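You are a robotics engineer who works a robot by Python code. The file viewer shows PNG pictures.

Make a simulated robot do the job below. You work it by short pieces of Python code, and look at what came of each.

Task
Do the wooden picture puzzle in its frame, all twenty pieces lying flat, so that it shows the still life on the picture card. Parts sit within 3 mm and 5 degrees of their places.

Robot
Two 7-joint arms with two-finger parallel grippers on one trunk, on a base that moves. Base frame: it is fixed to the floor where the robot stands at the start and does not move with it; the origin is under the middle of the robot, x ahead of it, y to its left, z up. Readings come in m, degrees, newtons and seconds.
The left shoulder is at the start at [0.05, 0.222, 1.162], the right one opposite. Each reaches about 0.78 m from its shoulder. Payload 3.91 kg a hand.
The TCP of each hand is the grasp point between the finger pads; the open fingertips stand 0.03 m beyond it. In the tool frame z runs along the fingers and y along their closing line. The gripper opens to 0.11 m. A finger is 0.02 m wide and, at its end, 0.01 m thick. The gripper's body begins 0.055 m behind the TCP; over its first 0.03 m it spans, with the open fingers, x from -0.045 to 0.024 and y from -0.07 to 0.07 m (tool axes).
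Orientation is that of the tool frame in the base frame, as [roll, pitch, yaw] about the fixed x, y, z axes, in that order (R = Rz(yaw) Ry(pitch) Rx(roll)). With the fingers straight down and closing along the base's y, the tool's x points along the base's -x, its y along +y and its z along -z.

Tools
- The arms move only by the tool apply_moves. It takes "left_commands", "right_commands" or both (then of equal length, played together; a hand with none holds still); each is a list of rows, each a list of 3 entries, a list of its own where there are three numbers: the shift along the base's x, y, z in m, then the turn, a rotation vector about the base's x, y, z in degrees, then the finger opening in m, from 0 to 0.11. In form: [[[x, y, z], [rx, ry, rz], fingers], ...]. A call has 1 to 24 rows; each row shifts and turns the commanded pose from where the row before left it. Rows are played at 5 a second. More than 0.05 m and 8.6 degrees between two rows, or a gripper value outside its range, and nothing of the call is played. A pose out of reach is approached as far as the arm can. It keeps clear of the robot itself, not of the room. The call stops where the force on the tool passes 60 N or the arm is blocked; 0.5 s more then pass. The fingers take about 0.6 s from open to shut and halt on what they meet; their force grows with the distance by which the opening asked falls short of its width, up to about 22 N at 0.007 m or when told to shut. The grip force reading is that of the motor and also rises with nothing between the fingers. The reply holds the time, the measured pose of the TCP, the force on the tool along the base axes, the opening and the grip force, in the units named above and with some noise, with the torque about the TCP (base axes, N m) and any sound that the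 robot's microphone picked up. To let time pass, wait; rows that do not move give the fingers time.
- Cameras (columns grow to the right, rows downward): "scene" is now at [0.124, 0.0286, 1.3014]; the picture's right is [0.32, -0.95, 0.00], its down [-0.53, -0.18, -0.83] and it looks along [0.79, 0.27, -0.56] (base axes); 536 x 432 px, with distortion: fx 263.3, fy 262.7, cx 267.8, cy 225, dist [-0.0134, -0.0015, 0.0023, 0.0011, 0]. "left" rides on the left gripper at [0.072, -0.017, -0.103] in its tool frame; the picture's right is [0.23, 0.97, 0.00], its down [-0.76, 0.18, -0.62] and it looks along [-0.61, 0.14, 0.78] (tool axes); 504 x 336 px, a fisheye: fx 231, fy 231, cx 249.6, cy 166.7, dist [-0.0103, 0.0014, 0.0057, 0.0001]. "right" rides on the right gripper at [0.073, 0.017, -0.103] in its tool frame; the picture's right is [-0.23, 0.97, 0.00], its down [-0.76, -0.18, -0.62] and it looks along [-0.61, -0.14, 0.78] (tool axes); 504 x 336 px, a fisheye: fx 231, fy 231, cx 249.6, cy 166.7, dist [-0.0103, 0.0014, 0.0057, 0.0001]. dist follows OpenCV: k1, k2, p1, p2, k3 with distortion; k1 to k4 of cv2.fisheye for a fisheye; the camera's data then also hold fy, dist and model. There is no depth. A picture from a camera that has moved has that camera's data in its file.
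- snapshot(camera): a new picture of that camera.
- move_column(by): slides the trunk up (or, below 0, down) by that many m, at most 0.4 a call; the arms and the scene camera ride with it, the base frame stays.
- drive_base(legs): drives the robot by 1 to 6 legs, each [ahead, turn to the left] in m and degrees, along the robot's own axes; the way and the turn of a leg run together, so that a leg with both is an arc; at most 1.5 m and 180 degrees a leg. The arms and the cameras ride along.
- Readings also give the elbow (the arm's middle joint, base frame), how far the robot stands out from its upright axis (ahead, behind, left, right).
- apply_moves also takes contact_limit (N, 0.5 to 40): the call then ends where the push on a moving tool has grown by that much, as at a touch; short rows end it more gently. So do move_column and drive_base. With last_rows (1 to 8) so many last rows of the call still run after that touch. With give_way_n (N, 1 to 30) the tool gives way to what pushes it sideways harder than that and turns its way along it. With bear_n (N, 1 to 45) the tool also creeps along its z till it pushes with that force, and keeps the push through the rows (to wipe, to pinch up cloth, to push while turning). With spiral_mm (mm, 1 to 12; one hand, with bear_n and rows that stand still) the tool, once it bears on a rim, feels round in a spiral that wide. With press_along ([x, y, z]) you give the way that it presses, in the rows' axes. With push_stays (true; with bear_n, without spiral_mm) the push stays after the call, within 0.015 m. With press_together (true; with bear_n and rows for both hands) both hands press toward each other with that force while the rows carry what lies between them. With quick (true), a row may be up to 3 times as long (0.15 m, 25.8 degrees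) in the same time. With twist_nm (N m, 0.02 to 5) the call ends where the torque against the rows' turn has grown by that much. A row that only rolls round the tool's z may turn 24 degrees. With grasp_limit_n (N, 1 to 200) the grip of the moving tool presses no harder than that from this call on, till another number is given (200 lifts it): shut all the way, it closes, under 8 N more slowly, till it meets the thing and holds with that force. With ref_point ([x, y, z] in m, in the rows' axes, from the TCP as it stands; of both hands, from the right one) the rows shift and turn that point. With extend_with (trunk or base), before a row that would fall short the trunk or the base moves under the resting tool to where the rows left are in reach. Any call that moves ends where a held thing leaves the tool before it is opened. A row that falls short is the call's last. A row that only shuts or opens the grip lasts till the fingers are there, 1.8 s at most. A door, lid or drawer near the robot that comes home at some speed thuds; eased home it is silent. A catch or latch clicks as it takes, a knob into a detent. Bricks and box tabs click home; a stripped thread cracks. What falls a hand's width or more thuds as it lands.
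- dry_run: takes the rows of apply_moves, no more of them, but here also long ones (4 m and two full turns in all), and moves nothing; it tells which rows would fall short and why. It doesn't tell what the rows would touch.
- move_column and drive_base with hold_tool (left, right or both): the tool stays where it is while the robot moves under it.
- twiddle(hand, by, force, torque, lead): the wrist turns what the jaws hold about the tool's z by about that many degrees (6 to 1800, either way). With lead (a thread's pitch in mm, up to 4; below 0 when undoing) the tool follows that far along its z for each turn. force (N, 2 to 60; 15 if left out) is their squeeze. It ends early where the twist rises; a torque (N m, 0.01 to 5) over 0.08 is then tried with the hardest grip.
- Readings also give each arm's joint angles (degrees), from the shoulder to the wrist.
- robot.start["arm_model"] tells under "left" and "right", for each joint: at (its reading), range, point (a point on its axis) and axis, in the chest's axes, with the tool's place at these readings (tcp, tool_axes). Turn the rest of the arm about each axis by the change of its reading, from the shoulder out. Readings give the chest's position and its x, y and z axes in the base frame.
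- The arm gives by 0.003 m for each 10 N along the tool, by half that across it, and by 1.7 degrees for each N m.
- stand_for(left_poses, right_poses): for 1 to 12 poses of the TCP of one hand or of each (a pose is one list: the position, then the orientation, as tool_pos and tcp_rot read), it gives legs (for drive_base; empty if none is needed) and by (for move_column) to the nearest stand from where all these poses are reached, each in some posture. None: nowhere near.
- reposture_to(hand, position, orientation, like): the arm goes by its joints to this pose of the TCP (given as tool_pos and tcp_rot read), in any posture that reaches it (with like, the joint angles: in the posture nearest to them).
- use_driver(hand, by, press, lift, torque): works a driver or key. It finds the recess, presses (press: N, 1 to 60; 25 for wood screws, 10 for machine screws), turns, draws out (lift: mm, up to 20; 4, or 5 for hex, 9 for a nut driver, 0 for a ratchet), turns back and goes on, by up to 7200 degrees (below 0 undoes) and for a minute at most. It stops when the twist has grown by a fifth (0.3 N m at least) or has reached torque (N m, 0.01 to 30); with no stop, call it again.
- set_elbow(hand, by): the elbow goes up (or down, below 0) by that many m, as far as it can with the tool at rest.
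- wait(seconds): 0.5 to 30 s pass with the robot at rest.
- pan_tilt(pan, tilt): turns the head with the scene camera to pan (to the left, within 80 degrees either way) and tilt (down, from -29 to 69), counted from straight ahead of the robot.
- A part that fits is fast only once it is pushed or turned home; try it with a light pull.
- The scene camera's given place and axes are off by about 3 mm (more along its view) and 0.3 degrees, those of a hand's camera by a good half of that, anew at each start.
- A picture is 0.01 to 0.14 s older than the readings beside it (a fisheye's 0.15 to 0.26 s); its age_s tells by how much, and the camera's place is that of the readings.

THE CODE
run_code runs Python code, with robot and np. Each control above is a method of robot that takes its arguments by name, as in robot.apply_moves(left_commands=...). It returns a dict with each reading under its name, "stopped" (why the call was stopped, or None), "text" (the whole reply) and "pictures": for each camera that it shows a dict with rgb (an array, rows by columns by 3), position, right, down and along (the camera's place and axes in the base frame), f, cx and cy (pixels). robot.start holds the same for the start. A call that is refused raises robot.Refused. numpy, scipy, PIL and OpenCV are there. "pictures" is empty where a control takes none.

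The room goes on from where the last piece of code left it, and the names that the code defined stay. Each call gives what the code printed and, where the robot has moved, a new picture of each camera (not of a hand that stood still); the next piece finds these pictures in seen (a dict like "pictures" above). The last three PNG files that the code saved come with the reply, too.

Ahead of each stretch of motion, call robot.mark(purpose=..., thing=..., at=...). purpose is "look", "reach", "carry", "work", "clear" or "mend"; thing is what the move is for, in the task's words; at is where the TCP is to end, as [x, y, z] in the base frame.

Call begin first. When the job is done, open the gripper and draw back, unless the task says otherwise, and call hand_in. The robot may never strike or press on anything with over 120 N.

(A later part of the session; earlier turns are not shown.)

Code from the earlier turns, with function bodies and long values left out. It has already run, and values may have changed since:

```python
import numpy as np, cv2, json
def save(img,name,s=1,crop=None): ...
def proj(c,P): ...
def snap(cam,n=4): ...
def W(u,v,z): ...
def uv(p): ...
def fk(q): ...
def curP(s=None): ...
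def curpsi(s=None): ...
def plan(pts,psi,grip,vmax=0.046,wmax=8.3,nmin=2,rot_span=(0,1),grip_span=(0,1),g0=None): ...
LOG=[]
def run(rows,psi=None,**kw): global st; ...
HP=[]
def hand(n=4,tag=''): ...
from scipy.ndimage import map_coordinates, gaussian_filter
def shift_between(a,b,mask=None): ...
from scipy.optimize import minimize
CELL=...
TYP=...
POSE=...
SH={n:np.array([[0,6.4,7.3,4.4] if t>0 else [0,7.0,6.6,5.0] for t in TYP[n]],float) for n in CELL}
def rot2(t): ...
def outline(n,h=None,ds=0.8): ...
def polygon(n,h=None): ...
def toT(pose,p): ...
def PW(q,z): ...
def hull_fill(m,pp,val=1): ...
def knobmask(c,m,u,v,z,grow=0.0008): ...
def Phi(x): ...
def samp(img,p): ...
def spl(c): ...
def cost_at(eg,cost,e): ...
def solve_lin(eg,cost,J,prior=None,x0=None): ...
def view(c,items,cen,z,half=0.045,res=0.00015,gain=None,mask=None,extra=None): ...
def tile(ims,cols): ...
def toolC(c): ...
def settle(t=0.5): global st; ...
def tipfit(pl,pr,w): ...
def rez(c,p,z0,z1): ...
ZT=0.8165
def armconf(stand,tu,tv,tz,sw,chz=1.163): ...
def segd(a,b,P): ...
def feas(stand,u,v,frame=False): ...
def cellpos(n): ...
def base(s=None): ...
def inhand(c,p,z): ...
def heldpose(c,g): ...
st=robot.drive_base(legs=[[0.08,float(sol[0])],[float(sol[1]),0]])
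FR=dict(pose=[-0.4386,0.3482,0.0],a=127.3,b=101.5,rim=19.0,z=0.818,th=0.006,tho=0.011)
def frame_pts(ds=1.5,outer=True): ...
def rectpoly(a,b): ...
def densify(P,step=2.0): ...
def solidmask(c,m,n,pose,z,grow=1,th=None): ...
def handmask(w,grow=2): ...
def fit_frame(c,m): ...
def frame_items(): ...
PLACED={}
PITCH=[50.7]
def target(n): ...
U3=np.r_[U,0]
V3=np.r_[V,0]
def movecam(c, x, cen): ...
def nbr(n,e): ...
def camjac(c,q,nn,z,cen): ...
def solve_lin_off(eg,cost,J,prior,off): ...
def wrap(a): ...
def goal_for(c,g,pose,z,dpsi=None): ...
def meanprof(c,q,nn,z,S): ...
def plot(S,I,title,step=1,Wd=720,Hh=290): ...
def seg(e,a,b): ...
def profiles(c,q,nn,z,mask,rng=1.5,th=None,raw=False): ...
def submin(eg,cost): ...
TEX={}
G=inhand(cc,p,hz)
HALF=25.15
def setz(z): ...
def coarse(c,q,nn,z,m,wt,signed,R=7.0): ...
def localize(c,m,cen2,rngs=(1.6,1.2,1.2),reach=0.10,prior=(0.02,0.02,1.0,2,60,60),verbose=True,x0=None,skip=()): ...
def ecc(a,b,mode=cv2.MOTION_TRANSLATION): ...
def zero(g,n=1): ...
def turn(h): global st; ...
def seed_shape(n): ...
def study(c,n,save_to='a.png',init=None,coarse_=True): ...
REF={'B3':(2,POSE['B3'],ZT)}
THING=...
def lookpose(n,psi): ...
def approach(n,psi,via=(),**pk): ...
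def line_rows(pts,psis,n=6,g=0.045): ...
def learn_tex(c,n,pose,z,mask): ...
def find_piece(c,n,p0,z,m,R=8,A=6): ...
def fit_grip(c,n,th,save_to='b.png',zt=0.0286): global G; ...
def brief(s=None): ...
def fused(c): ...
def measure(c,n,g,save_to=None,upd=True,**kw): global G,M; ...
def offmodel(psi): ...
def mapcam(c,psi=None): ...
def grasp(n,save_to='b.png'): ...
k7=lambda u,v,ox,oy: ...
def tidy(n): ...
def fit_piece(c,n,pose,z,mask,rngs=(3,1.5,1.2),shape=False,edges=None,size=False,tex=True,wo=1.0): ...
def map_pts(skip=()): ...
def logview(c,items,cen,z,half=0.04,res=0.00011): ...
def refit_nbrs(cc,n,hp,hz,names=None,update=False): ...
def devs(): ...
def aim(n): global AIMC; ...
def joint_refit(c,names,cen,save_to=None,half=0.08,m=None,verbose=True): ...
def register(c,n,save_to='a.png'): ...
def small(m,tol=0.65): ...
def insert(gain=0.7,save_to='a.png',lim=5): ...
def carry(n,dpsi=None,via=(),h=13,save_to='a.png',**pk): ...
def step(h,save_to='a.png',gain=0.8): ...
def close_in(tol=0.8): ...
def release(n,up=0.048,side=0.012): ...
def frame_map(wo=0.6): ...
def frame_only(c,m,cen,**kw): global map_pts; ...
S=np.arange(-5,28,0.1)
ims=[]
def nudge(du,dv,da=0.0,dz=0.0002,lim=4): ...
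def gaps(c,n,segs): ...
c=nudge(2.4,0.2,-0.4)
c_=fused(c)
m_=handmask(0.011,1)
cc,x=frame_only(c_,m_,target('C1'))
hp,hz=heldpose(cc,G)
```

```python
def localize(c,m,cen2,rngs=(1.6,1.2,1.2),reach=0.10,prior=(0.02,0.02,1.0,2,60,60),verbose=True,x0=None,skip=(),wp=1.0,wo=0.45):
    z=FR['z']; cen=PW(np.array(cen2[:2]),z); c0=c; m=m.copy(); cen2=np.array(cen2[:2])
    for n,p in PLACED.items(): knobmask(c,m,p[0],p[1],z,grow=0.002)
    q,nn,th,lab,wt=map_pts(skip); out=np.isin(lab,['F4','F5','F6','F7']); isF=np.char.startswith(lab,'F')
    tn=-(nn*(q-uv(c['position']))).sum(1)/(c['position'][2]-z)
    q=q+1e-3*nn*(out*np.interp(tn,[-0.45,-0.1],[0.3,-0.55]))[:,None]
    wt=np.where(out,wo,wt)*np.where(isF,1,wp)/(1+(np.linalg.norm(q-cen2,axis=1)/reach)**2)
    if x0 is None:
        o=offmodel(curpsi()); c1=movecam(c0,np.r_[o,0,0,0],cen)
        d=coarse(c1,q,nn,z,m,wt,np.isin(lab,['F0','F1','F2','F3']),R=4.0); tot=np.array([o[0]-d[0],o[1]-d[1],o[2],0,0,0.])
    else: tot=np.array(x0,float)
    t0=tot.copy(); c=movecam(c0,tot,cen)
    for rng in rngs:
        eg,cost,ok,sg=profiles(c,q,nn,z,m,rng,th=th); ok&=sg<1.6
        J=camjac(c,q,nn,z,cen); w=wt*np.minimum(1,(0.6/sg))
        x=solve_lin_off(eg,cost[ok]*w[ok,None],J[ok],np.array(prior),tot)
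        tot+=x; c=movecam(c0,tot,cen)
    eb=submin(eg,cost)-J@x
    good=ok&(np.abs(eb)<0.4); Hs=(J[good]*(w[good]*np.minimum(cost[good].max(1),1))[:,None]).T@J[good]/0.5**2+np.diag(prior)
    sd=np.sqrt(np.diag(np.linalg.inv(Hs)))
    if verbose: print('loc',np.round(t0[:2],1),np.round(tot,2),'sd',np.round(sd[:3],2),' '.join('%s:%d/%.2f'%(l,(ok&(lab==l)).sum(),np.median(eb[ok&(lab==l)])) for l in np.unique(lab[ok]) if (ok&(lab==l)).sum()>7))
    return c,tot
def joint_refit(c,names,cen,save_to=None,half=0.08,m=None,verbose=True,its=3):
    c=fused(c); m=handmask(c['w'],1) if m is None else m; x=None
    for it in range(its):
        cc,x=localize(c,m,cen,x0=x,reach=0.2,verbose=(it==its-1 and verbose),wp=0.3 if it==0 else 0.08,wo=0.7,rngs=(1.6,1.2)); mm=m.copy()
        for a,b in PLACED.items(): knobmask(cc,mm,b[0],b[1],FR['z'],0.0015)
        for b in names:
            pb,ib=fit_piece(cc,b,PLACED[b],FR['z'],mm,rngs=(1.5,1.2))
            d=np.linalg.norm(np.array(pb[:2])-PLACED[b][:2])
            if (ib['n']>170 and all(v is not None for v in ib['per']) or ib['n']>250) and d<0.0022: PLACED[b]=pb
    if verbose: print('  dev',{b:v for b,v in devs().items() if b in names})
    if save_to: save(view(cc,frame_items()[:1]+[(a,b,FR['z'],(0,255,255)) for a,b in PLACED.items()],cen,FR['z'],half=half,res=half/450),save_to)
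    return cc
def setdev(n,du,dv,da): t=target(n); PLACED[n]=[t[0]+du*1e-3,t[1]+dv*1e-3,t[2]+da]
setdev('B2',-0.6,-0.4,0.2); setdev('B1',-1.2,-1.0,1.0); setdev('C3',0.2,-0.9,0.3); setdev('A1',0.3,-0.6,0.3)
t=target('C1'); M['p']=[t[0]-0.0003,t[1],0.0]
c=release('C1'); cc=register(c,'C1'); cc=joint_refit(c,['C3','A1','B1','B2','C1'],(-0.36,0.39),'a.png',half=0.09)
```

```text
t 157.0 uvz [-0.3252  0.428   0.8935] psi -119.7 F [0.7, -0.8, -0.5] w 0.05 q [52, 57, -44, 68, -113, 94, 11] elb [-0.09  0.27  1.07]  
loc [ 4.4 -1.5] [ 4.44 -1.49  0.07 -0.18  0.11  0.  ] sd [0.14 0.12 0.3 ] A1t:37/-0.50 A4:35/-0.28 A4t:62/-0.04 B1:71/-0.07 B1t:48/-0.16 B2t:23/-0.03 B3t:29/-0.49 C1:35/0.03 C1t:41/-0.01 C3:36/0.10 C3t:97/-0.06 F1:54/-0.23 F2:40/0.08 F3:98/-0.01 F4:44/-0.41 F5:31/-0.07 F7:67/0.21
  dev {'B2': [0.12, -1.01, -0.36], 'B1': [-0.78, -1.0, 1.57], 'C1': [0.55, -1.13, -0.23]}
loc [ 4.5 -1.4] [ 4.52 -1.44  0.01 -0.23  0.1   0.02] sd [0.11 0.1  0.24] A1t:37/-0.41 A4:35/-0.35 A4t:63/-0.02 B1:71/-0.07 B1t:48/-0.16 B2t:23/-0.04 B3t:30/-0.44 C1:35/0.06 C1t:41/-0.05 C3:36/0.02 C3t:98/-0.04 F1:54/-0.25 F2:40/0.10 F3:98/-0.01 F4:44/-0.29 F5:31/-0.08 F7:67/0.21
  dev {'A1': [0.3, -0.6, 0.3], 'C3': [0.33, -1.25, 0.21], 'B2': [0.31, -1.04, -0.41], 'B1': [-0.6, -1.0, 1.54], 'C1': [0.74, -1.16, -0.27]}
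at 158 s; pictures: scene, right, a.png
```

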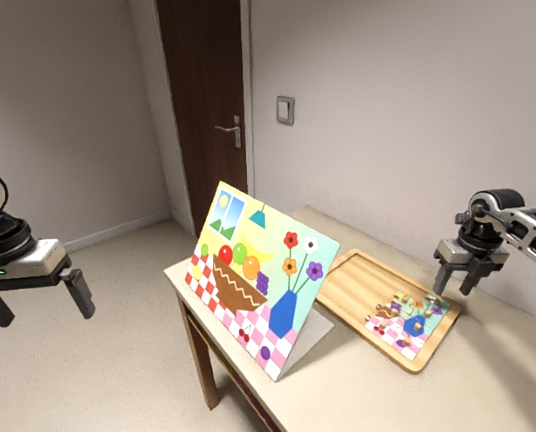

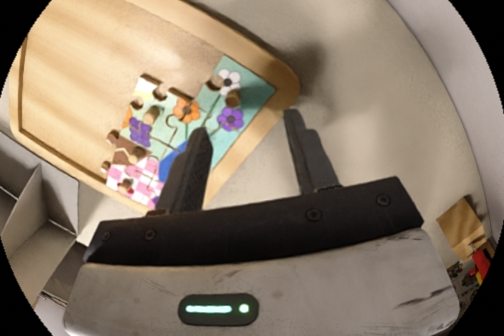

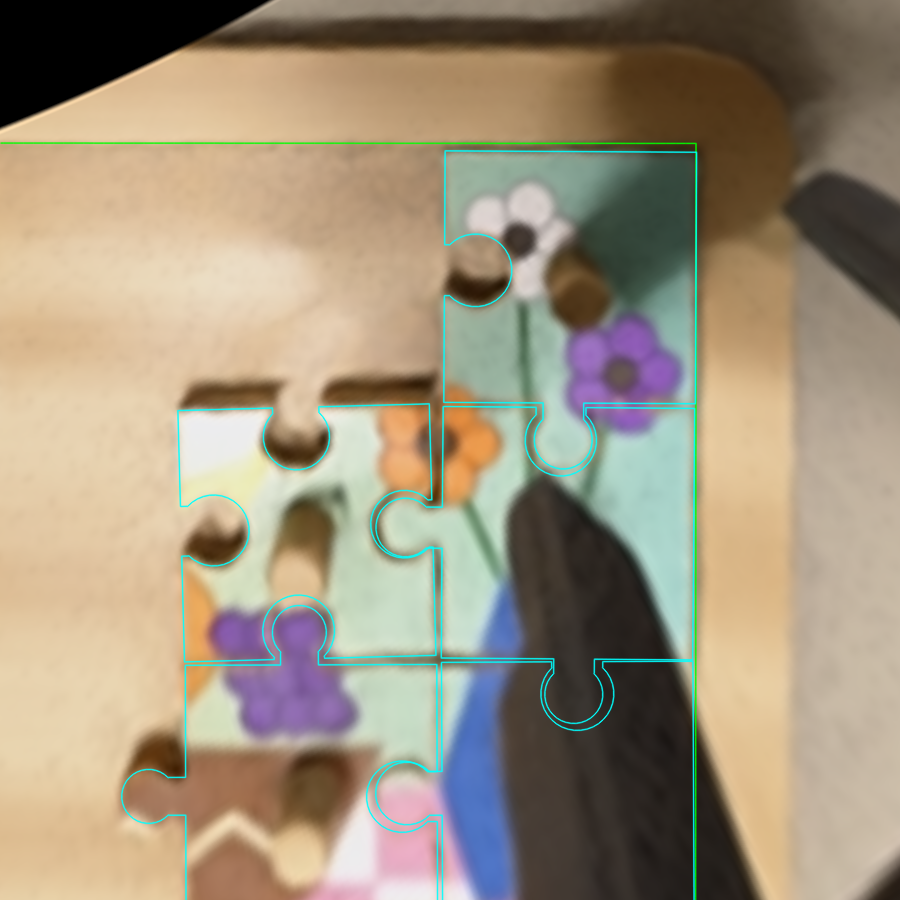

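```python
def release(n,up=0.048,side=0.012):
    p0=curP(); end=p0+[0,0,up]+side*U3
    robot.mark(purpose="clear",thing=THING[n],at=[float(x) for x in end])
    rows=zero(0.023)+plan([p0+[0,0,0.03],end],curpsi(),0.05,g0=0.023,vmax=0.025,grip_span=(0.35,1))
    run(rows); settle(); return hand(8,n+' placed')
for n_,ci in [('B4',REF['C3'][0]),('D3',REF['C3'][0]),('D4',REF['C3'][0]),('A5',REF['A4'][0]),('B5',REF['A4'][0]),('D1',REF['C1'][0]),('D2',REF['C1'][0])]:
    pb=find_piece(HP[ci],n_,POSE[n_],ZT,handmask(0.045,1),R=10,A=7); print(n_,np.round(POSE[n_],4),np.round(pb,4)); POSE[n_]=pb
c=approach('B4',-47,via=[(-0.05,0.38,0.915),(0.2,0.28,0.91)])
p,z=study(c,'B4','b.png')
```

```text
B4 [0.322  0.2115 1.    ] [0.3195 0.2065 4.    ]
D3 [  0.2294   0.0539 -90.    ] [  0.2294   0.0479 -94.    ]
D4 [ 0.3201  0.0483 -1.0218] [ 0.3181  0.0473 -1.0218]
A5 [0.4224 0.306  0.    ] [0.4199 0.305  2.    ]
B5 [  0.4098   0.2296 180.    ] [  0.4058   0.2311 180.    ]
D1 [  0.047    0.0568 180.    ] [  0.0475   0.0473 177.    ]
D2 [  0.1121   0.0488 -88.    ] [  0.1121   0.0478 -85.    ]
t 161.3 uvz [0.3325 0.2154 0.8807] psi -47.4 F [0.1, -0.4, -0.5] w 0.046 q [70, 145, -125, 73, -55, 53, -152] elb [0.19 0.02 1.23]  
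  study B4 [0.321  0.2072 1.3176] z 0.8152 n 282 mad 0.16 [-0.08, 0.13, -0.04, 0.08] tex 45 {0: [-1.9, 7.3, 6.8], 1: [0.0, 6.0, 6.9], 2: [1.8, 5.6, 6.8], 3: [1.0, 6.4, 6.8]}
     mate 0 C3 [-1.   5.4  7.4]
at 162 s; pictures: scene, right, b.png
```

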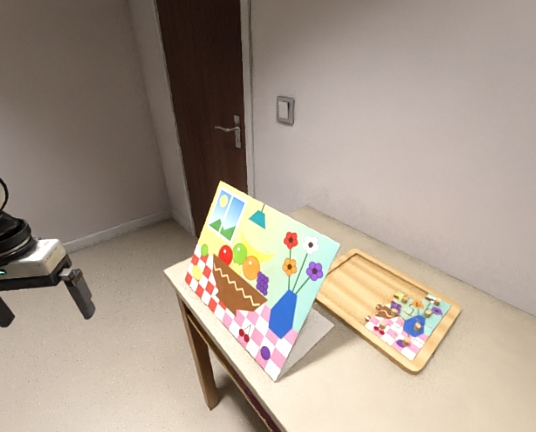

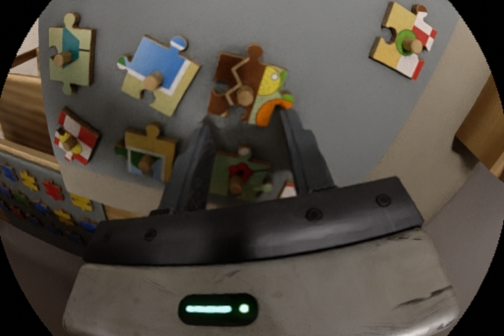

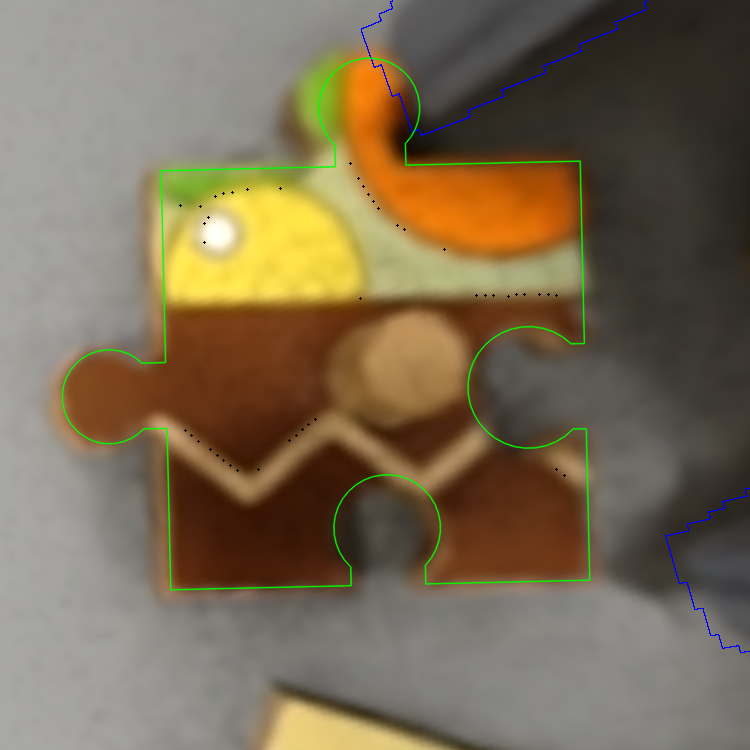

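```python
def learn_tex(c,n,pose,z,mask,relmax=0.13):
    res=0.2; g=np.arange(-40,40,res); Xg,Yg=np.meshgrid(g,g); m=mask.copy(); knobmask(c,m,pose[0],pose[1],z,grow=0.0012)
    pp=proj(c,PW(toT(pose,np.stack([Xg,Yg],-1)),z)).astype(np.float32)
    im=np.log(np.clip(cv2.remap(c['rgb'],pp[...,0],pp[...,1],cv2.INTER_CUBIC),0,255)+40)*1.25
    ins=np.zeros(Xg.shape,np.uint8); cv2.fillPoly(ins,[((polygon(n)+40)/res).astype(np.int32)],1)
    ins=cv2.distanceTransform(ins,cv2.DIST_L2,5)*res>2.6
    f=cv2.GaussianBlur(im,(0,0),0.4/res); gx=np.gradient(f,res,axis=1); gy=np.gradient(f,res,axis=0)
    a,b,d=[cv2.GaussianBlur(x.sum(-1),(0,0),0.5/res) for x in (gx*gx,gx*gy,gy*gy)]
    ang=0.5*np.arctan2(2*b,a-d); coh=np.hypot(a-d,2*b)/(a+d+1e-9); mag=np.sqrt(a+d)
    nx,ny=np.cos(ang),np.sin(ang)
    f2=cv2.GaussianBlur(im,(0,0),1.0/res); gn=np.gradient(f2,res,axis=1)*nx[...,None]+np.gradient(f2,res,axis=0)*ny[...,None]
    chroma=np.linalg.norm(gn-gn.mean(-1,keepdims=True),axis=-1); frac=chroma/(np.linalg.norm(gn,axis=-1)+1e-6)
    iy,ix=np.mgrid[:len(g),:len(g)]
    mx=(mag>=map_coordinates(mag,[iy+ny,ix+nx],order=1))&(mag>=map_coordinates(mag,[iy-ny,ix-nx],order=1))&ins&(coh>0.88)&(mag>0.075)&(((chroma>0.02)&(frac>0.22))|(mag>0.33))
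    P=np.stack([Xg[mx],Yg[mx]],-1); N=np.stack([nx[mx],ny[mx]],-1); keep=[]
    for j in np.argsort(-mag[mx]):
        if not keep or np.linalg.norm(P[keep]-P[j],axis=1).min()>1.0: keep.append(j)
    if len(keep)<3: TEX[n]=(np.zeros((0,2)),np.zeros((0,2))); return 0
    P=P[keep]; N=N[keep]; ok=np.ones(len(P),bool); tot=0
    for it in range(2):
        eg,cost,ok1,sg,rel=profiles(c,toT(pose,P),N@rot2(pose[2]).T,z,m,1.2,th=0.0,raw=True)
        e=submin(eg,cost); P=P+e[:,None]*N; tot=tot+e; ok&=ok1
    ok&=(rel<relmax)&(np.abs(tot)<0.9)&(np.abs(e)<0.2)
    TEX[n]=(P[ok],N[ok]); return int(ok.sum())
p,z=study(HP[-1],'B4','c.png',coarse_=False)
for n_ in ['A1','B2','B1','C1']:
    ci,p_,z_=REF[n_]; print(n_,len(TEX[n_][0]),learn_tex(HP[ci],n_,p_,z_,handmask(0.045,1)))
grasp('B4'); m=carry('B4',via=[(0.12,0.33,0.905),(-0.12,0.37,0.905)])
if np.abs(m['err'][:2]).max()<6 and m['h']>7: m=close_in(0.75)
refit_nbrs(m['cc'],'B4',m['p'],m['hz'],['C3','B1','A4']); print(AIMC,np.round((np.array(aim('B4'))-target('B4'))*[1e3,1e3,1],2))
```

```text
study B4 [0.321  0.2072 1.2995] z 0.8153 n 282 mad 0.17 [-0.08, 0.12, -0.04, 0.1] tex 125 {0: [-1.9, 7.3, 6.7], 1: [0.0, 6.0, 6.9], 2: [1.9, 5.6, 6.9], 3: [1.9, 6.4, 7.0]}
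     mate 0 C3 [-1.   5.4  7.4]
A1 82 124
B2 53 108
B1 48 51
C1 51 99
t 164.5 uvz [0.3224 0.2124 0.8452] psi -47.4 F [-1.2, 0.2, 1.2] w 0.0299 q [74, 143, -130, 74, -56, 50, -150] elb [0.2  0.03 1.22] stopped in row 8 (right hand): the force on the tool changed by as much as  
  grasp touched True dz 1.3
t 165.4 uvz [0.3223 0.2124 0.8455] psi -47.4 F [0.0, 0.5, 0.2] w 0.0105 q [74, 143, -130, 74, -56, 50, -150] elb [0.2  0.02 1.21]  
  G [ 4.45 -2.19 29.2 ] theta 1.72 half 25.02 n 264 64 mad 0.14 [-0.02, 0.08, 0.16, 0.04]
Traceback (most recent call last):
  File "code71", line 29, in <module>
    grasp('B4'); m=carry('B4',via=[(0.12,0.33,0.905),(-0.12,0.37,0.905)])
                   ~~~~~^^^^^^^^^^^^^^^^^^^^^^^^^^^^^^^^^^^^^^^^^^^^^^^^^
  File "code59", line 16, in carry
    tx=check(rows)
  File "code10", line 61, in check
    rows=json.loads(json.dumps(rr))
                    ~~~~~~~~~~^^^^
TypeError: Object of type int64 is not JSON serializable
at 165 s; pictures: scene, right, c.png, b.png
```

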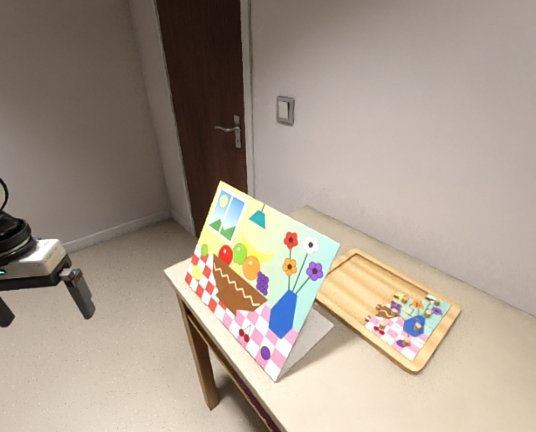

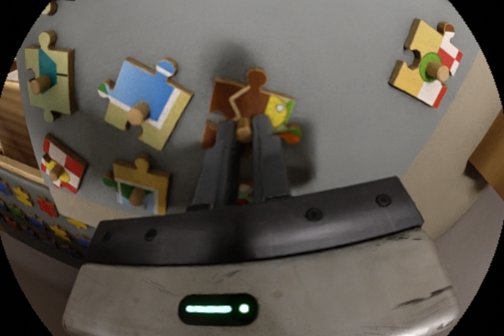

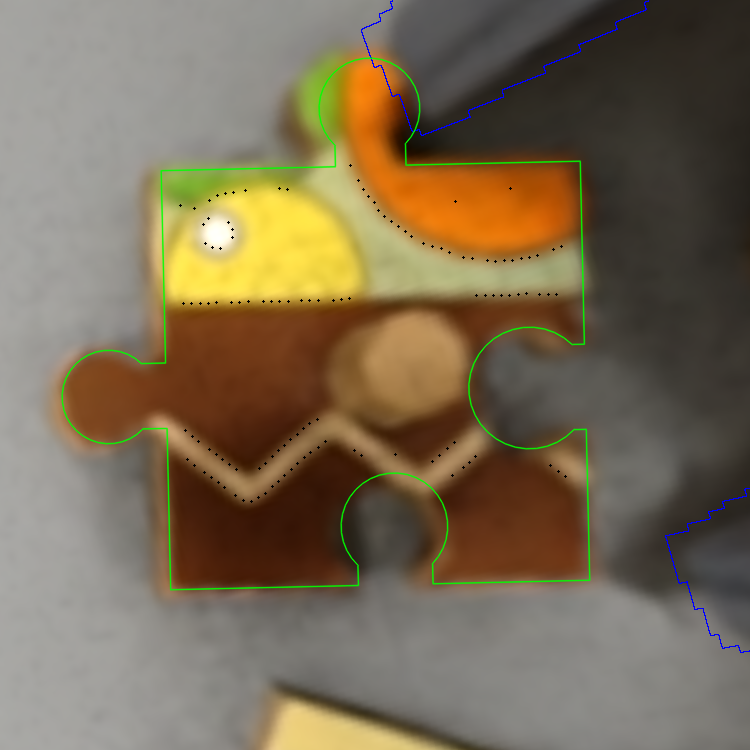

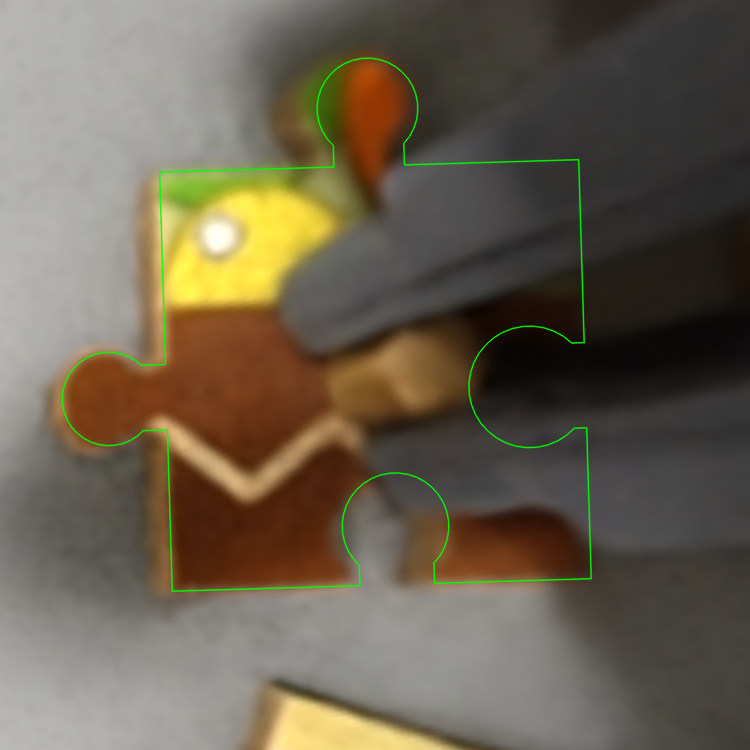

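```python
def check(rows):
    if len(rows)>24:
        rr=[]
        for i in range(0,len(rows),2):
            g=rows[i:i+2]; rr.append([[float(y) for y in np.sum([x[0] for x in g],0)],[float(y) for y in np.sum([x[1] for x in g],0)],float(g[-1][2])])
        rows=rr
    return robot.dry_run(right_commands=rows)['text']
SH['B4'][1,0]=1.2; SH['B4'][3,0]=1.0
m=carry('B4',via=[(0.12,0.33,0.905),(-0.12,0.37,0.905)])
if np.abs(m['err'][:2]).max()<6 and m['h']>7: m=close_in(0.75)
refit_nbrs(m['cc'],'B4',m['p'],m['hz'],['C3','B1','A4']); print(AIMC,np.round((np.array(aim('B4'))-target('B4'))*[1e3,1e3,1],2))
```

```text
t 170.9 uvz [-0.4365  0.3247  0.8568] psi -49.1 F [-0.3, 0.1, 0.3] w 0.0105 q [52, 40, -47, 72, -122, 96, -42] elb [-0.16  0.24  1.03]  
  reading-goal [ 1.6  0.  -0.6]
loc [3.  2.2] [ 2.65  1.88  0.87 -0.19  0.15 -0.12] sd [0.1  0.09 0.1 ] A4:34/-0.09 A4t:64/0.35 B1:40/0.17 B1t:18/-0.26 B3t:70/-0.18 C3t:12/0.37 F1:100/0.05 F3:56/-0.09 F5:45/0.29 F7:62/-0.28
  shift [-0.21 -0.04  0.06] half 24.98 n 264 64 | ERR [ 2.43 -0.07  0.16] height 13.30
t 172.3 uvz [-0.4374  0.3231  0.8531] psi -49.1 F [-0.5, 0.1, -0.5] w 0.0105 q [52, 40, -47, 72, -122, 95, -42] elb [-0.16  0.24  1.03]  
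loc [2.1 2. ] [ 2.04  1.74  0.31 -0.22  0.26 -0.06] sd [0.11 0.09 0.1 ] A4:33/0.01 A4t:63/0.21 B1:40/0.09 B1t:19/-0.11 B3t:68/-0.44 C3t:23/0.30 F1:94/0.14 F3:57/-0.11 F5:43/0.33 F7:63/-0.30
  shift [-0.07 -0.04 -0.08] half 24.99 n 263 64 | ERR [ 0.97 -1.73  0.14] height 8.37
  asked [-1.93  0.05 -5.  ] got [-1.45 -1.66 -4.93]
t 173.4 uvz [-0.4397  0.3231  0.852 ] psi -49.9 F [0.9, 0.1, 0.3] w 0.0105 q [52, 40, -47, 71, -122, 95, -42] elb [-0.16  0.24  1.03]  
loc [2.9 3. ] [ 2.84  2.83  0.37 -0.38  0.25 -0.14] sd [0.11 0.09 0.1 ] A4:34/-0.00 A4t:63/0.20 B1:39/0.15 B1t:18/-0.08 B3t:68/-0.43 C3t:21/0.21 F1:94/0.09 F3:58/-0.10 F5:42/0.27 F7:64/-0.07
  shift [-0.04  0.01  0.07] half 24.98 n 264 64 | ERR [-0.32 -0.69 -0.44] height 7.42
  asked [-0.77  1.38 -0.57] got [-1.29  1.04 -0.94]
     nbr C3 moved [0.38 0.59 0.33] dev [ 0.7  -0.66  0.54] n 62 29 [None, None, None, None]
     nbr B1 moved [-0.12  0.19  0.17] dev [-0.72 -0.81  1.71] n 122 18 [None, 0.0, 0.02, None]
     nbr A4 moved [ 0.1  -0.7  -0.01] dev [ 0.15 -0.95 -0.49] n 307 65 [-0.48, None, 0.08, -0.21]
0.6581955673294184 [ 0.18 -0.9  -0.63]
at 174 s; pictures: scene, right, a.png
```

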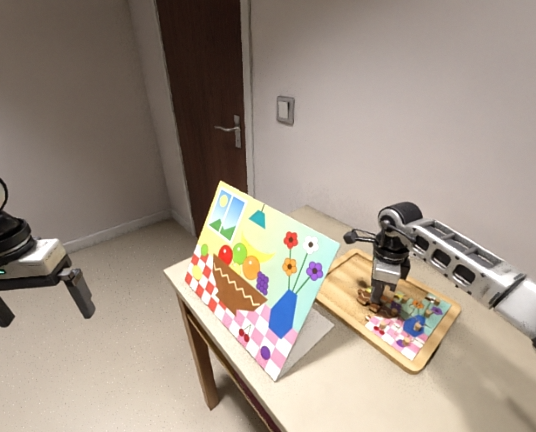

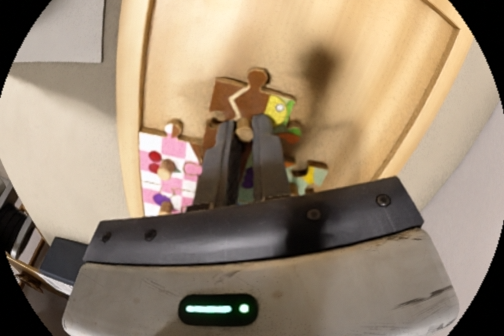

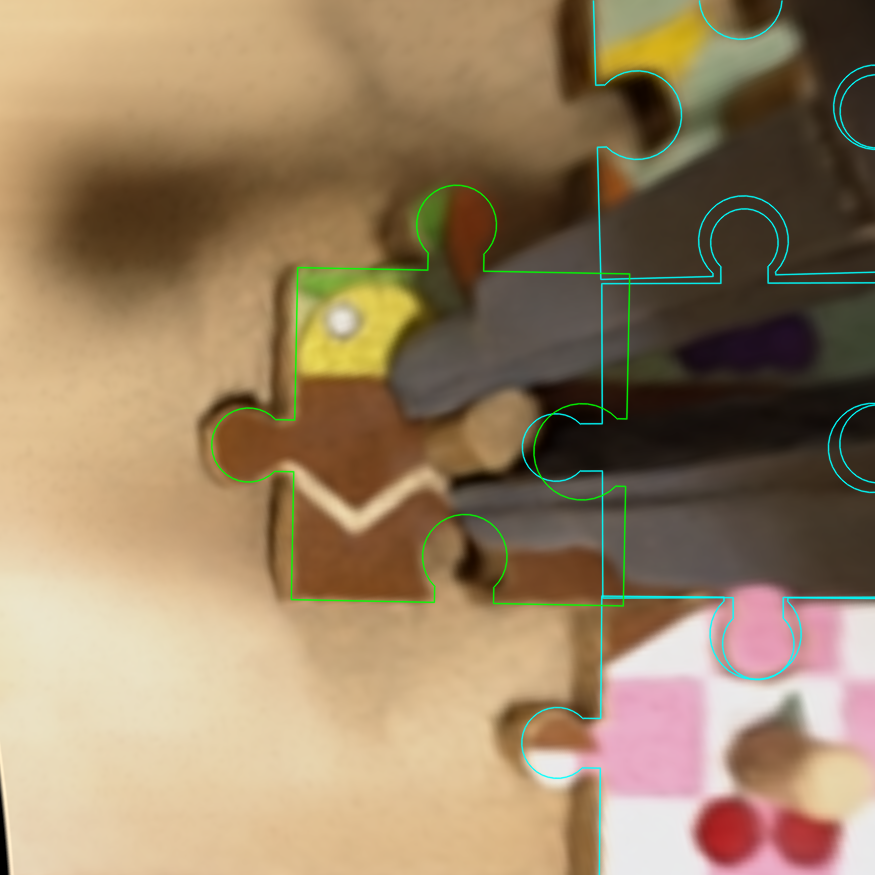

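```python
setdev('C3',0.4,-0.85,0.3); setdev('A4',0.1,-0.65,-0.45); setdev('B1',-0.65,-0.85,1.6); setdev('B3',0.35,-0.6,-0.1)
def aim(n):
    t=np.array(target(n)); nb=[]
    for e in range(4):
        b=nbr(n,e)
        if b in PLACED:
            tb=np.array(target(b)); pb=PLACED[b]; nb.append((e,1e3*(np.array(pb[:2])-tb[:2]),np.radians(wrap(pb[2]-tb[2]))))
        elif b is None: nb.append((e,None,0))
    perp=lambda p:np.array([-p[1],p[0]])
    def clear(x):
        out=[]
        for e,db,ab in nb:
            ex=rot2(90*e)@[1,0]; ey=perp(ex)
            def rel(p):
                d=x[:2]+x[2]/30*perp(p)
                return d if db is None else d-(db+ab*perp(p-PITCH[0]*ex))
            for s in (-25,25): out.append((0.7 if db is None else 1.0)-rel(25.6*ex+s*ey)@ex)
            if db is not None:
                d=rel((25.6+TYP[n][e]*6.6)*ex)
                for a in np.arange(0,360,45): out.append(0.95-d@(rot2(a)@[1,0]))
        return np.array(out)
    if not nb: return list(t)
    f=lambda x:np.log(np.exp(-clear(x)/0.2).sum())*0.2+0.2*(x[:2]@x[:2])+1.5*x[2]**2
    x=minimize(f,np.zeros(3),method='BFGS').x; global AIMC; AIMC=clear(x).min()
    return [t[0]+x[0]*1e-3,t[1]+x[1]*1e-3,t[2]+np.degrees(x[2]/30)]
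def showaim(n): print('aim',np.round((np.array(aim(n))-target(n))*[1e3,1e3,1],2),'clearance %.2f'%AIMC)
def helddev(): n=M['n']; return np.round((np.array(M['p'])-target(n))*[1e3,1e3,1],2)
m=measure(HP[-1],'B4',G); showaim('B4')
m=insert(0.85); print(helddev())
refit_nbrs(m['cc'],'B4',m['p'],m['hz'],['C3','B1','A4'])
```

```text
loc [2.9 3. ] [ 2.81  2.89  0.39 -0.33  0.23 -0.13] sd [0.11 0.08 0.09] A4:34/-0.03 A4t:63/0.28 B1:39/0.13 B1t:18/-0.11 B3t:68/-0.28 C3t:23/0.06 F1:94/0.07 F3:58/-0.10 F5:42/0.26 F7:64/-0.14
  shift [-0.02 -0.01  0.01] half 24.98 n 264 64 | ERR [-0.46 -0.71 -0.91] height 7.45
aim [ 0.29 -0.82 -0.09] clearance 0.75
t 175.5 uvz [-0.4391  0.3253  0.8503] psi -49.0 F [-0.7, 0.4, 0.4] w 0.0105 q [52, 40, -47, 70, -122, 94, -43] elb [-0.16  0.24  1.03] stopped in row 5 (right hand): the force on the tool changed by as much as  
  sank 1.7 of 7.5
loc [2.6 2. ] [ 2.32  2.    0.37 -0.11  0.09 -0.08] sd [0.12 0.09 0.1 ] A4:35/0.04 A4t:64/0.13 B1:36/0.33 B1t:16/-0.28 B3t:70/-0.26 C3t:10/0.27 F1:92/0.05 F3:57/-0.01 F5:41/0.20 F7:63/-0.44
  shift [-0.07 -0.03 -0.96] half 24.95 n 263 64 | ERR [-0.51  0.95 -0.9 ] height 5.85
  F [-0.1, -0.6, 0.5] blocked True
[-0.22  0.13 -1.  ]
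     nbr C3 moved [0.37 0.11 0.17] dev [ 0.77 -0.74  0.47] n 60 9 [None, None, None, 0.7]
     nbr B1 moved [-0.15  0.63  0.81] dev [-0.8  -0.22  2.41] n 104 16 [None, 0.07, -0.02, None]
     nbr A4 moved [ 0.11 -0.2   0.03] dev [ 0.21 -0.85 -0.42] n 326 67 [-0.84, 0.75, 0.09, 0.05]
at 176 s; pictures: scene, a.png
```

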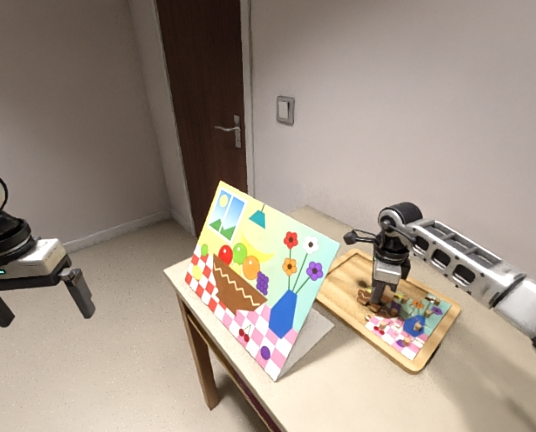

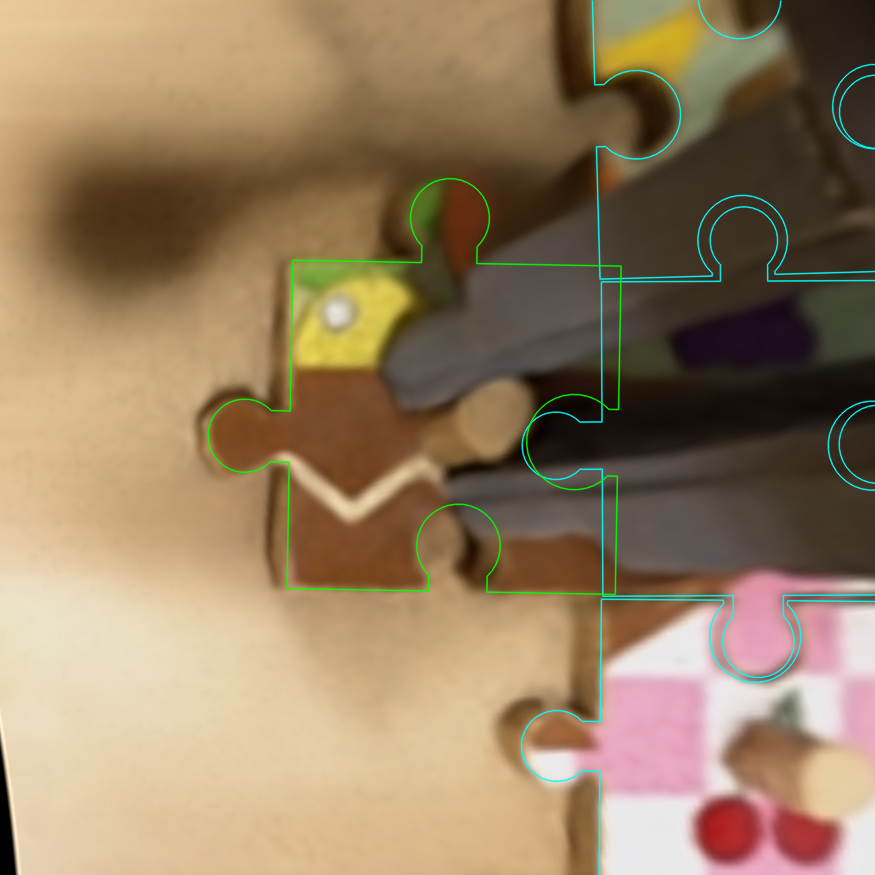

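```python
m=insert(0.7); print(helddev())
refit_nbrs(m['cc'],'B4',m['p'],m['hz'],['C3','B1','A4'])
```

```text
t 178.4 uvz [-0.4384  0.327   0.8431] psi -48.4 F [-0.3, -0.4, 0.4] w 0.0105 q [52, 40, -48, 70, -122, 94, -43] elb [-0.16  0.24  1.03] stopped in row 8 (right hand): the force on the tool changed by as much as  
  sank 7.2 of 5.9
loc [3.3 0.2] [ 2.56  0.98  1.49 -0.14  0.12 -0.01] sd [0.12 0.09 0.09] A4:35/-0.00 A4t:64/0.04 B1:31/0.27 B1t:16/-0.33 B3t:60/-0.20 C3t:9/0.54 F1:86/0.09 F3:56/-0.09 F5:39/0.27 F7:63/-0.29
  shift [0.04 0.06 0.49] half 25.04 n 263 64 | ERR [ 0.12  1.43 -0.14] height -0.13
  F [-0.1, -0.1, 0.2] blocked False
[ 0.41  0.61 -0.23]
     nbr C3 moved [0.57 0.34 0.3 ] dev [ 0.97 -0.51  0.6 ] n 66 9 [None, None, None, 0.7]
     nbr B1 moved [-0.47  0.09 -1.65] dev [-1.12 -0.76 -0.05] n 78 16 [None, 0.19, 0.01, None]
     nbr A4 moved [ 0.12 -0.13  0.3 ] dev [ 0.22 -0.78 -0.15] n 335 67 [0.13, 0.01, 0.16, 0.02]
at 179 s; pictures: scene, right, a.png
```

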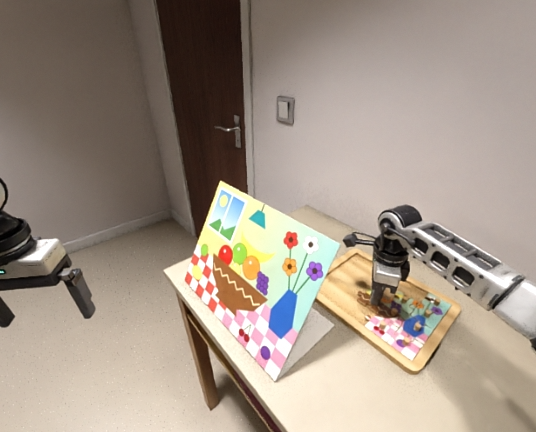

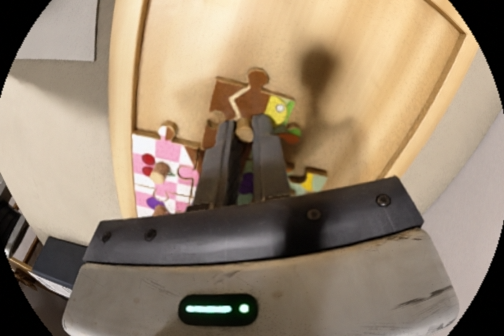

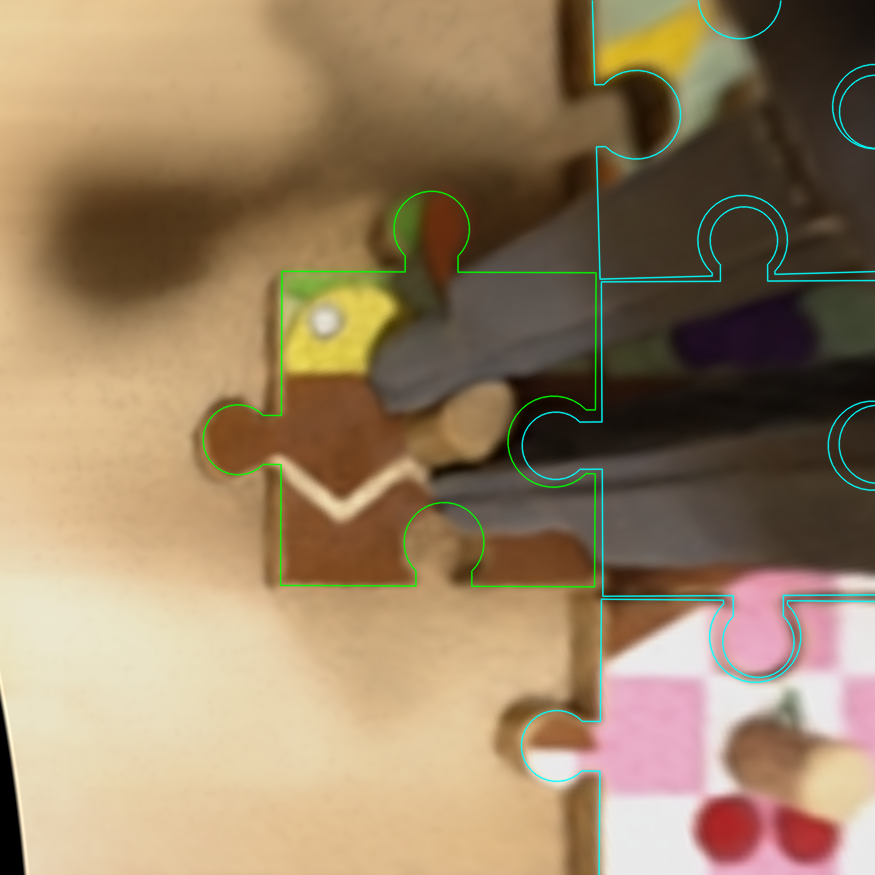

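```python
def trim(du,dv,da=0.0,save_to=None):
    n=M['n']; c=nudge(du,dv,da,dz=0.0); m=measure(c,n,G,save_to); print('  dev',helddev()); return m
m=trim(-0.2,-0.7)
c=release('B4'); cc=register(c,'B4')
```

```text
t 179.4 uvz [-0.4398  0.3253  0.8439] psi -48.4 F [-0.1, -0.8, 0.0] w 0.0105 q [52, 39, -48, 70, -122, 94, -43] elb [-0.16  0.24  1.03]  
loc [3.6 2. ] [ 3.11  1.8   0.93 -0.16  0.1  -0.01] sd [0.13 0.09 0.1 ] A4:35/-0.04 A4t:63/0.06 B1:30/0.31 B1t:16/-0.41 B3t:60/-0.16 C3t:10/0.46 F1:84/0.08 F3:57/-0.04 F5:39/0.25 F7:63/-0.21
  shift [-0.    0.02  0.22] half 25.03 n 263 64 | ERR [-0.69  0.74 -0.02] height -0.04
  dev [-0.4  -0.09 -0.12]
t 181.4 uvz [-0.4274  0.3233  0.8928] psi -48.4 F [-0.1, -0.9, 0.5] w 0.0503 q [54, 43, -46, 77, -119, 100, -41] elb [-0.15  0.25  1.04]  
loc [2.4 2.7] [ 2.42  2.71  0.04  0.03  0.02 -0.15] sd [0.14 0.08 0.12] A1t:56/0.02 A4:35/0.12 A4t:38/0.15 B1:10/0.70 B1t:16/-0.09 B2t:88/-0.45 B3t:43/-0.06 B4:107/0.08 B4t:114/0.06 C3t:98/0.02 F1:128/-0.01 F2:11/0.16 F3:49/-0.12 F5:63/0.12 F7:59/-0.15
  dev {'A4': [0.13, -0.5, 0.65], 'C3': [0.43, 0.09, -0.23], 'B1': [-0.65, -0.85, 1.6], 'B4': [-0.48, -0.21, -0.24]}
at 182 s; pictures: scene, right, a.png
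```

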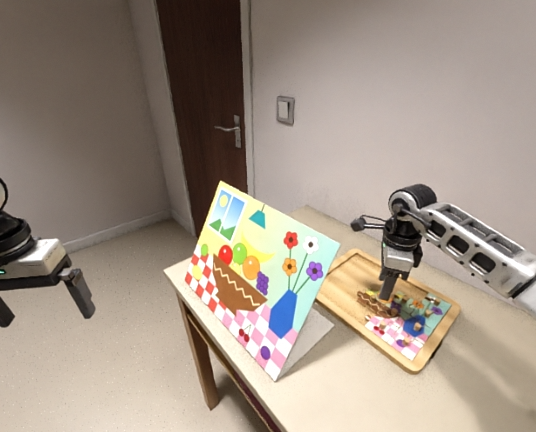

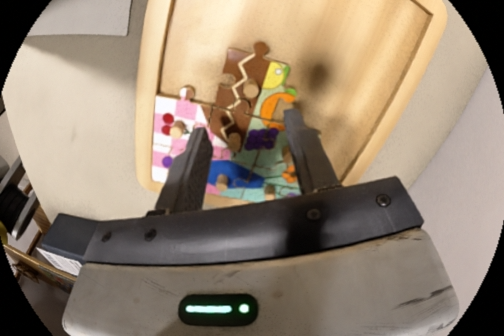

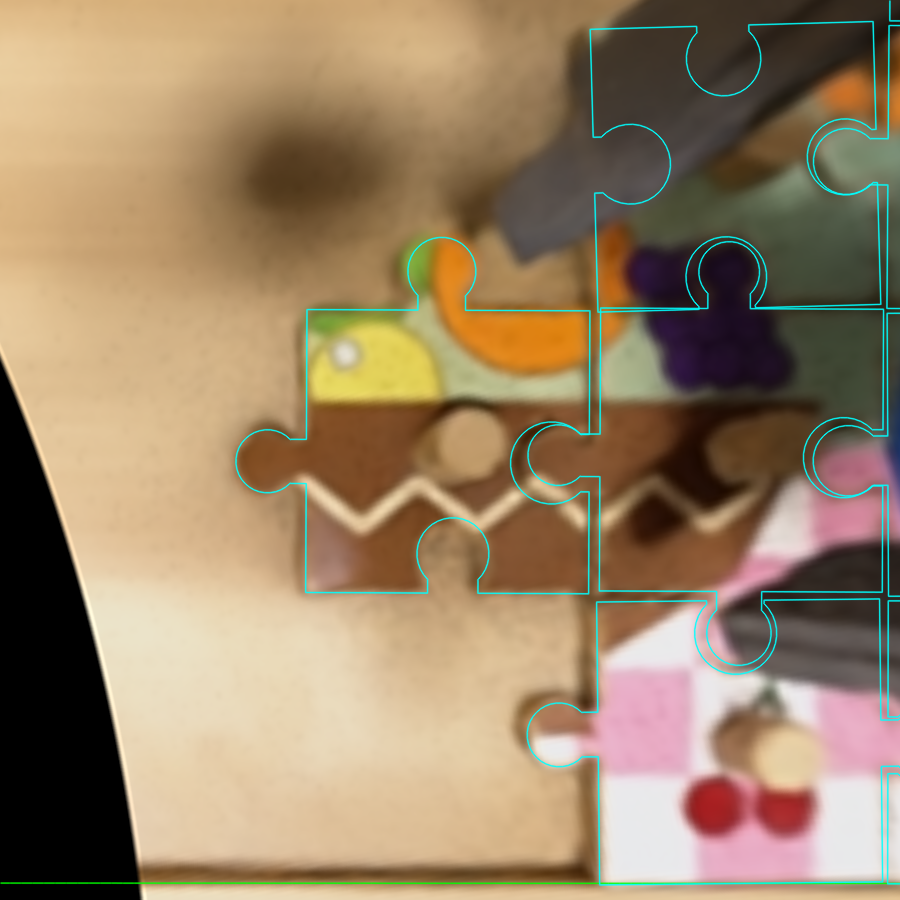

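```python
import inspect
print(CELL); print(TYP); print({k:np.round(v,4).tolist() for k,v in POSE.items()}); devs(); print(FR); print(curP(),curpsi(),uv(curP())); print(len(HP)); print({k:v for k,v in st.items() if k not in ('pictures','text')})
```

```text
{'A2': (0, 0), 'C4': (0, 1), 'D4': (0, 2), 'B5': (0, 3), 'C1': (0, 4), 'C5': (1, 0), 'D1': (1, 1), 'D3': (1, 2), 'B1': (1, 3), 'B2': (1, 4), 'A3': (2, 0), 'C2': (2, 1), 'B4': (2, 2), 'C3': (2, 3), 'A1': (2, 4), 'D5': (3, 0), 'D2': (3, 1), 'A5': (3, 2), 'A4': (3, 3), 'B3': (3, 4)}
{'A2': [-1, 0, 0, 1], 'C4': [-1, 0, 1, 1], 'D4': [1, 0, 1, -1], 'B5': [1, 0, -1, 1], 'C1': [0, 0, -1, 1], 'C5': [1, -1, 0, 1], 'D1': [1, -1, -1, 1], 'D3': [1, 1, -1, -1], 'B1': [-1, -1, -1, -1], 'B2': [0, -1, 1, 1], 'A3': [1, -1, 0, -1], 'C2': [-1, -1, -1, -1], 'B4': [-1, 1, 1, -1], 'C3': [-1, 1, 1, 1], 'A1': [0, -1, 1, 1], 'D5': [-1, 1, 0, 0], 'D2': [1, 1, 1, 0], 'A5': [-1, 1, -1, 0], 'A4': [1, -1, 1, 0], 'B3': [0, -1, -1, 0]}
{'A1': [0.0659, 0.276, -77.238], 'A2': [0.1431, 0.3218, 15.4426], 'A3': [0.2312, 0.3145, 182.7995], 'A4': [0.3168, 0.3191, 3.2698], 'A5': [0.4199, 0.305, 2.0], 'B1': [0.0414, 0.1996, 97.5889], 'B2': [0.1592, 0.2221, -2.6318], 'B3': [0.2428, 0.2423, -0.1983], 'B4': [0.321, 0.2072, 1.2995], 'B5': [0.4058, 0.2311, 180.0], 'C1': [0.05, 0.137, 93.9602], 'C2': [0.1396, 0.1371, 175.0], 'C3': [0.2275, 0.1678, 171.7695], 'C4': [0.3266, 0.1386, -17.6523], 'C5': [0.4108, 0.1399, -90.0], 'D1': [0.0475, 0.0473, 177.0], 'D2': [0.1121, 0.0478, -85.0], 'D3': [0.2294, 0.0479, -94.0], 'D4': [0.3181, 0.0473, -1.0218], 'D5': [0.4108, 0.0491, -117.0]}
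{'pose': [np.float64(-0.43942174863224803), np.float64(0.3488890403025622), np.float64(-0.027126714047808514)], 'a': np.float64(128.4771690104759), 'b': np.float64(102.58924912213757), 'rim': np.float64(19.06132520240323), 'z': 0.8155, 'th': 0.006, 'tho': 0.011}
[0.6992 0.8198 0.8925] -48.400000000000006 [-0.4276  0.3234]
62
{'stopped': None, 'clock': 181.9, 'left_tool_pos': [0.0945, 0.9667, 0.9916], 'left_tcp_rot': [180.0, 0.0, -110.6], 'left_ft_force': [0.1, -0.7, -0.4], 'left_mean force': [-0.18, -0.34, -0.11], 'left_ft_torque': [0.03, 0.01, 0.03], 'left_gripper_width': 0.11, 'left_gripper_force': 0.1, 'left_joint angles': [56.5, 50.4, -41.1, 103.0, 73.1, -114.8, 39.9], 'left_elbow': [-0.126, 0.8179, 1.0692], 'right_tool_pos': [0.6992, 0.8198, 0.8925], 'right_tcp_rot': [180.0, 0.1, 131.6], 'right_ft_force': [0.9, -0.5, 0.0], 'right_mean force': [-0.09, 0.13, 0.36], 'right_ft_torque': [0.01, -0.01, 0.01], 'right_gripper_width': 0.0503, 'right_gripper_force': 0.0, 'right_joint angles': [54.2, 43.2, -46.1, 76.8, -119.1, 99.7, -41.0], 'right_elbow': [0.6863, 0.5349, 1.0442], 'trunk travel left (down, up)': [-0.407, 0.076], 'robot x, y, heading': [0.2109, 0.4535, 69.6], 'stands out': [0.589, 0.293, 0.518, 0.487], 'chest position': [0.212, 0.4538, 1.165], 'chest axes': [[0.3505, 0.9365, 0.0], [-0.9365, 0.3505, 0.0], [0.0, 0.0, 1.0]], 'head pan, tilt': [-8.0, 32.9], 'stops so far': 1}
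at 182 s; pictures: none, as the robot has not moved
```

```python
print(devs())
save(np.clip(HP[-1]['rgb'],0,255).astype(np.uint8),'b.png')
save(np.clip(snap('scene',4)['rgb'],0,255).astype(np.uint8),'c.png')
```

```text
{'B3': [0.35, -0.6, -0.1], 'A4': [0.13, -0.5, 0.65], 'A1': [0.3, -0.6, 0.3], 'C3': [0.43, 0.09, -0.23], 'B2': [0.31, -1.04, -0.41], 'B1': [-0.65, -0.85, 1.6], 'C1': [0.74, -1.16, -0.27], 'B4': [-0.48, -0.21, -0.24]}
at 182 s; pictures: b.png, c.png
```

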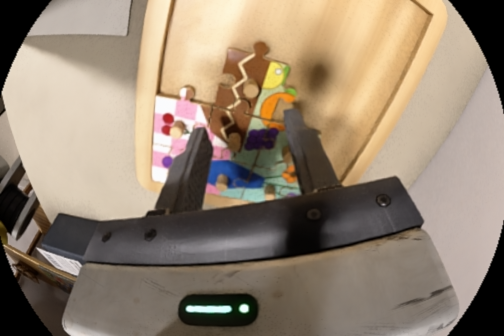

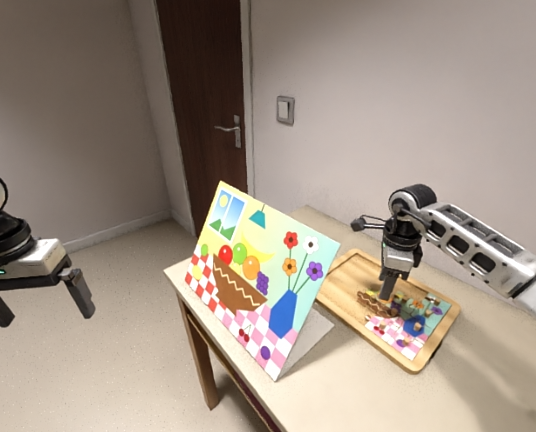

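```python
n='D3'
rows=plan([np.array(W(*v)) for v in [(-0.05,0.38,0.915),(0.2,0.28,0.91)]]+[lookpose(n,-60)],-60,0.045)
print(len(rows),check(rows))
c=approach(n,-60,via=[(-0.05,0.38,0.915),(0.2,0.28,0.91)]); p,z=study(c,n,'b.png')
print(st['right_joint angles'],uv(st['right_elbow']),st['right_elbow'][2])
```

```text
21 right hand would fall short: row 20, 21 (row 20: joint 2, 7 at its end (1 is at the shoulder); short by 0.017 m and 0.0 degrees; another posture of the arm reaches the last pose; with extend_with the robot looks for a place from which the rows are in reach)
DRY: right hand would fall short: row 20, 21 (row 20: joint 2, 7 at its end (1 is at the shoulder); short by 0.017 m and 0.0 degrees; another posture of the arm reaches the last pose; with extend_with the robot looks for a place from which the rows are in reach)
Traceback (most recent call last):
  File "code80", line 4, in <module>
    c=approach(n,-60,via=[(-0.05,0.38,0.915),(0.2,0.28,0.91)]); p,z=study(c,n,'b.png')
  File "code34", line 54, in approach
    go([np.array(W(*v)) for v in via]+[lookpose(n,psi)],psi,0.045,**pk); settle()
    ~~^^^^^^^^^^^^^^^^^^^^^^^^^^^^^^^^^^^^^^^^^^^^^^^^^^^^^^^^^^^^^^^^^
  File "code10", line 65, in go
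    if t!='every row is in reach': print('DRY:',t); raise RuntimeError('not in reach')
                                                    ^^^^^^^^^^^^^^^^^^^^^^^^^^^^^^^^^^
RuntimeError: not in reach
at 182 s; pictures: scene
```

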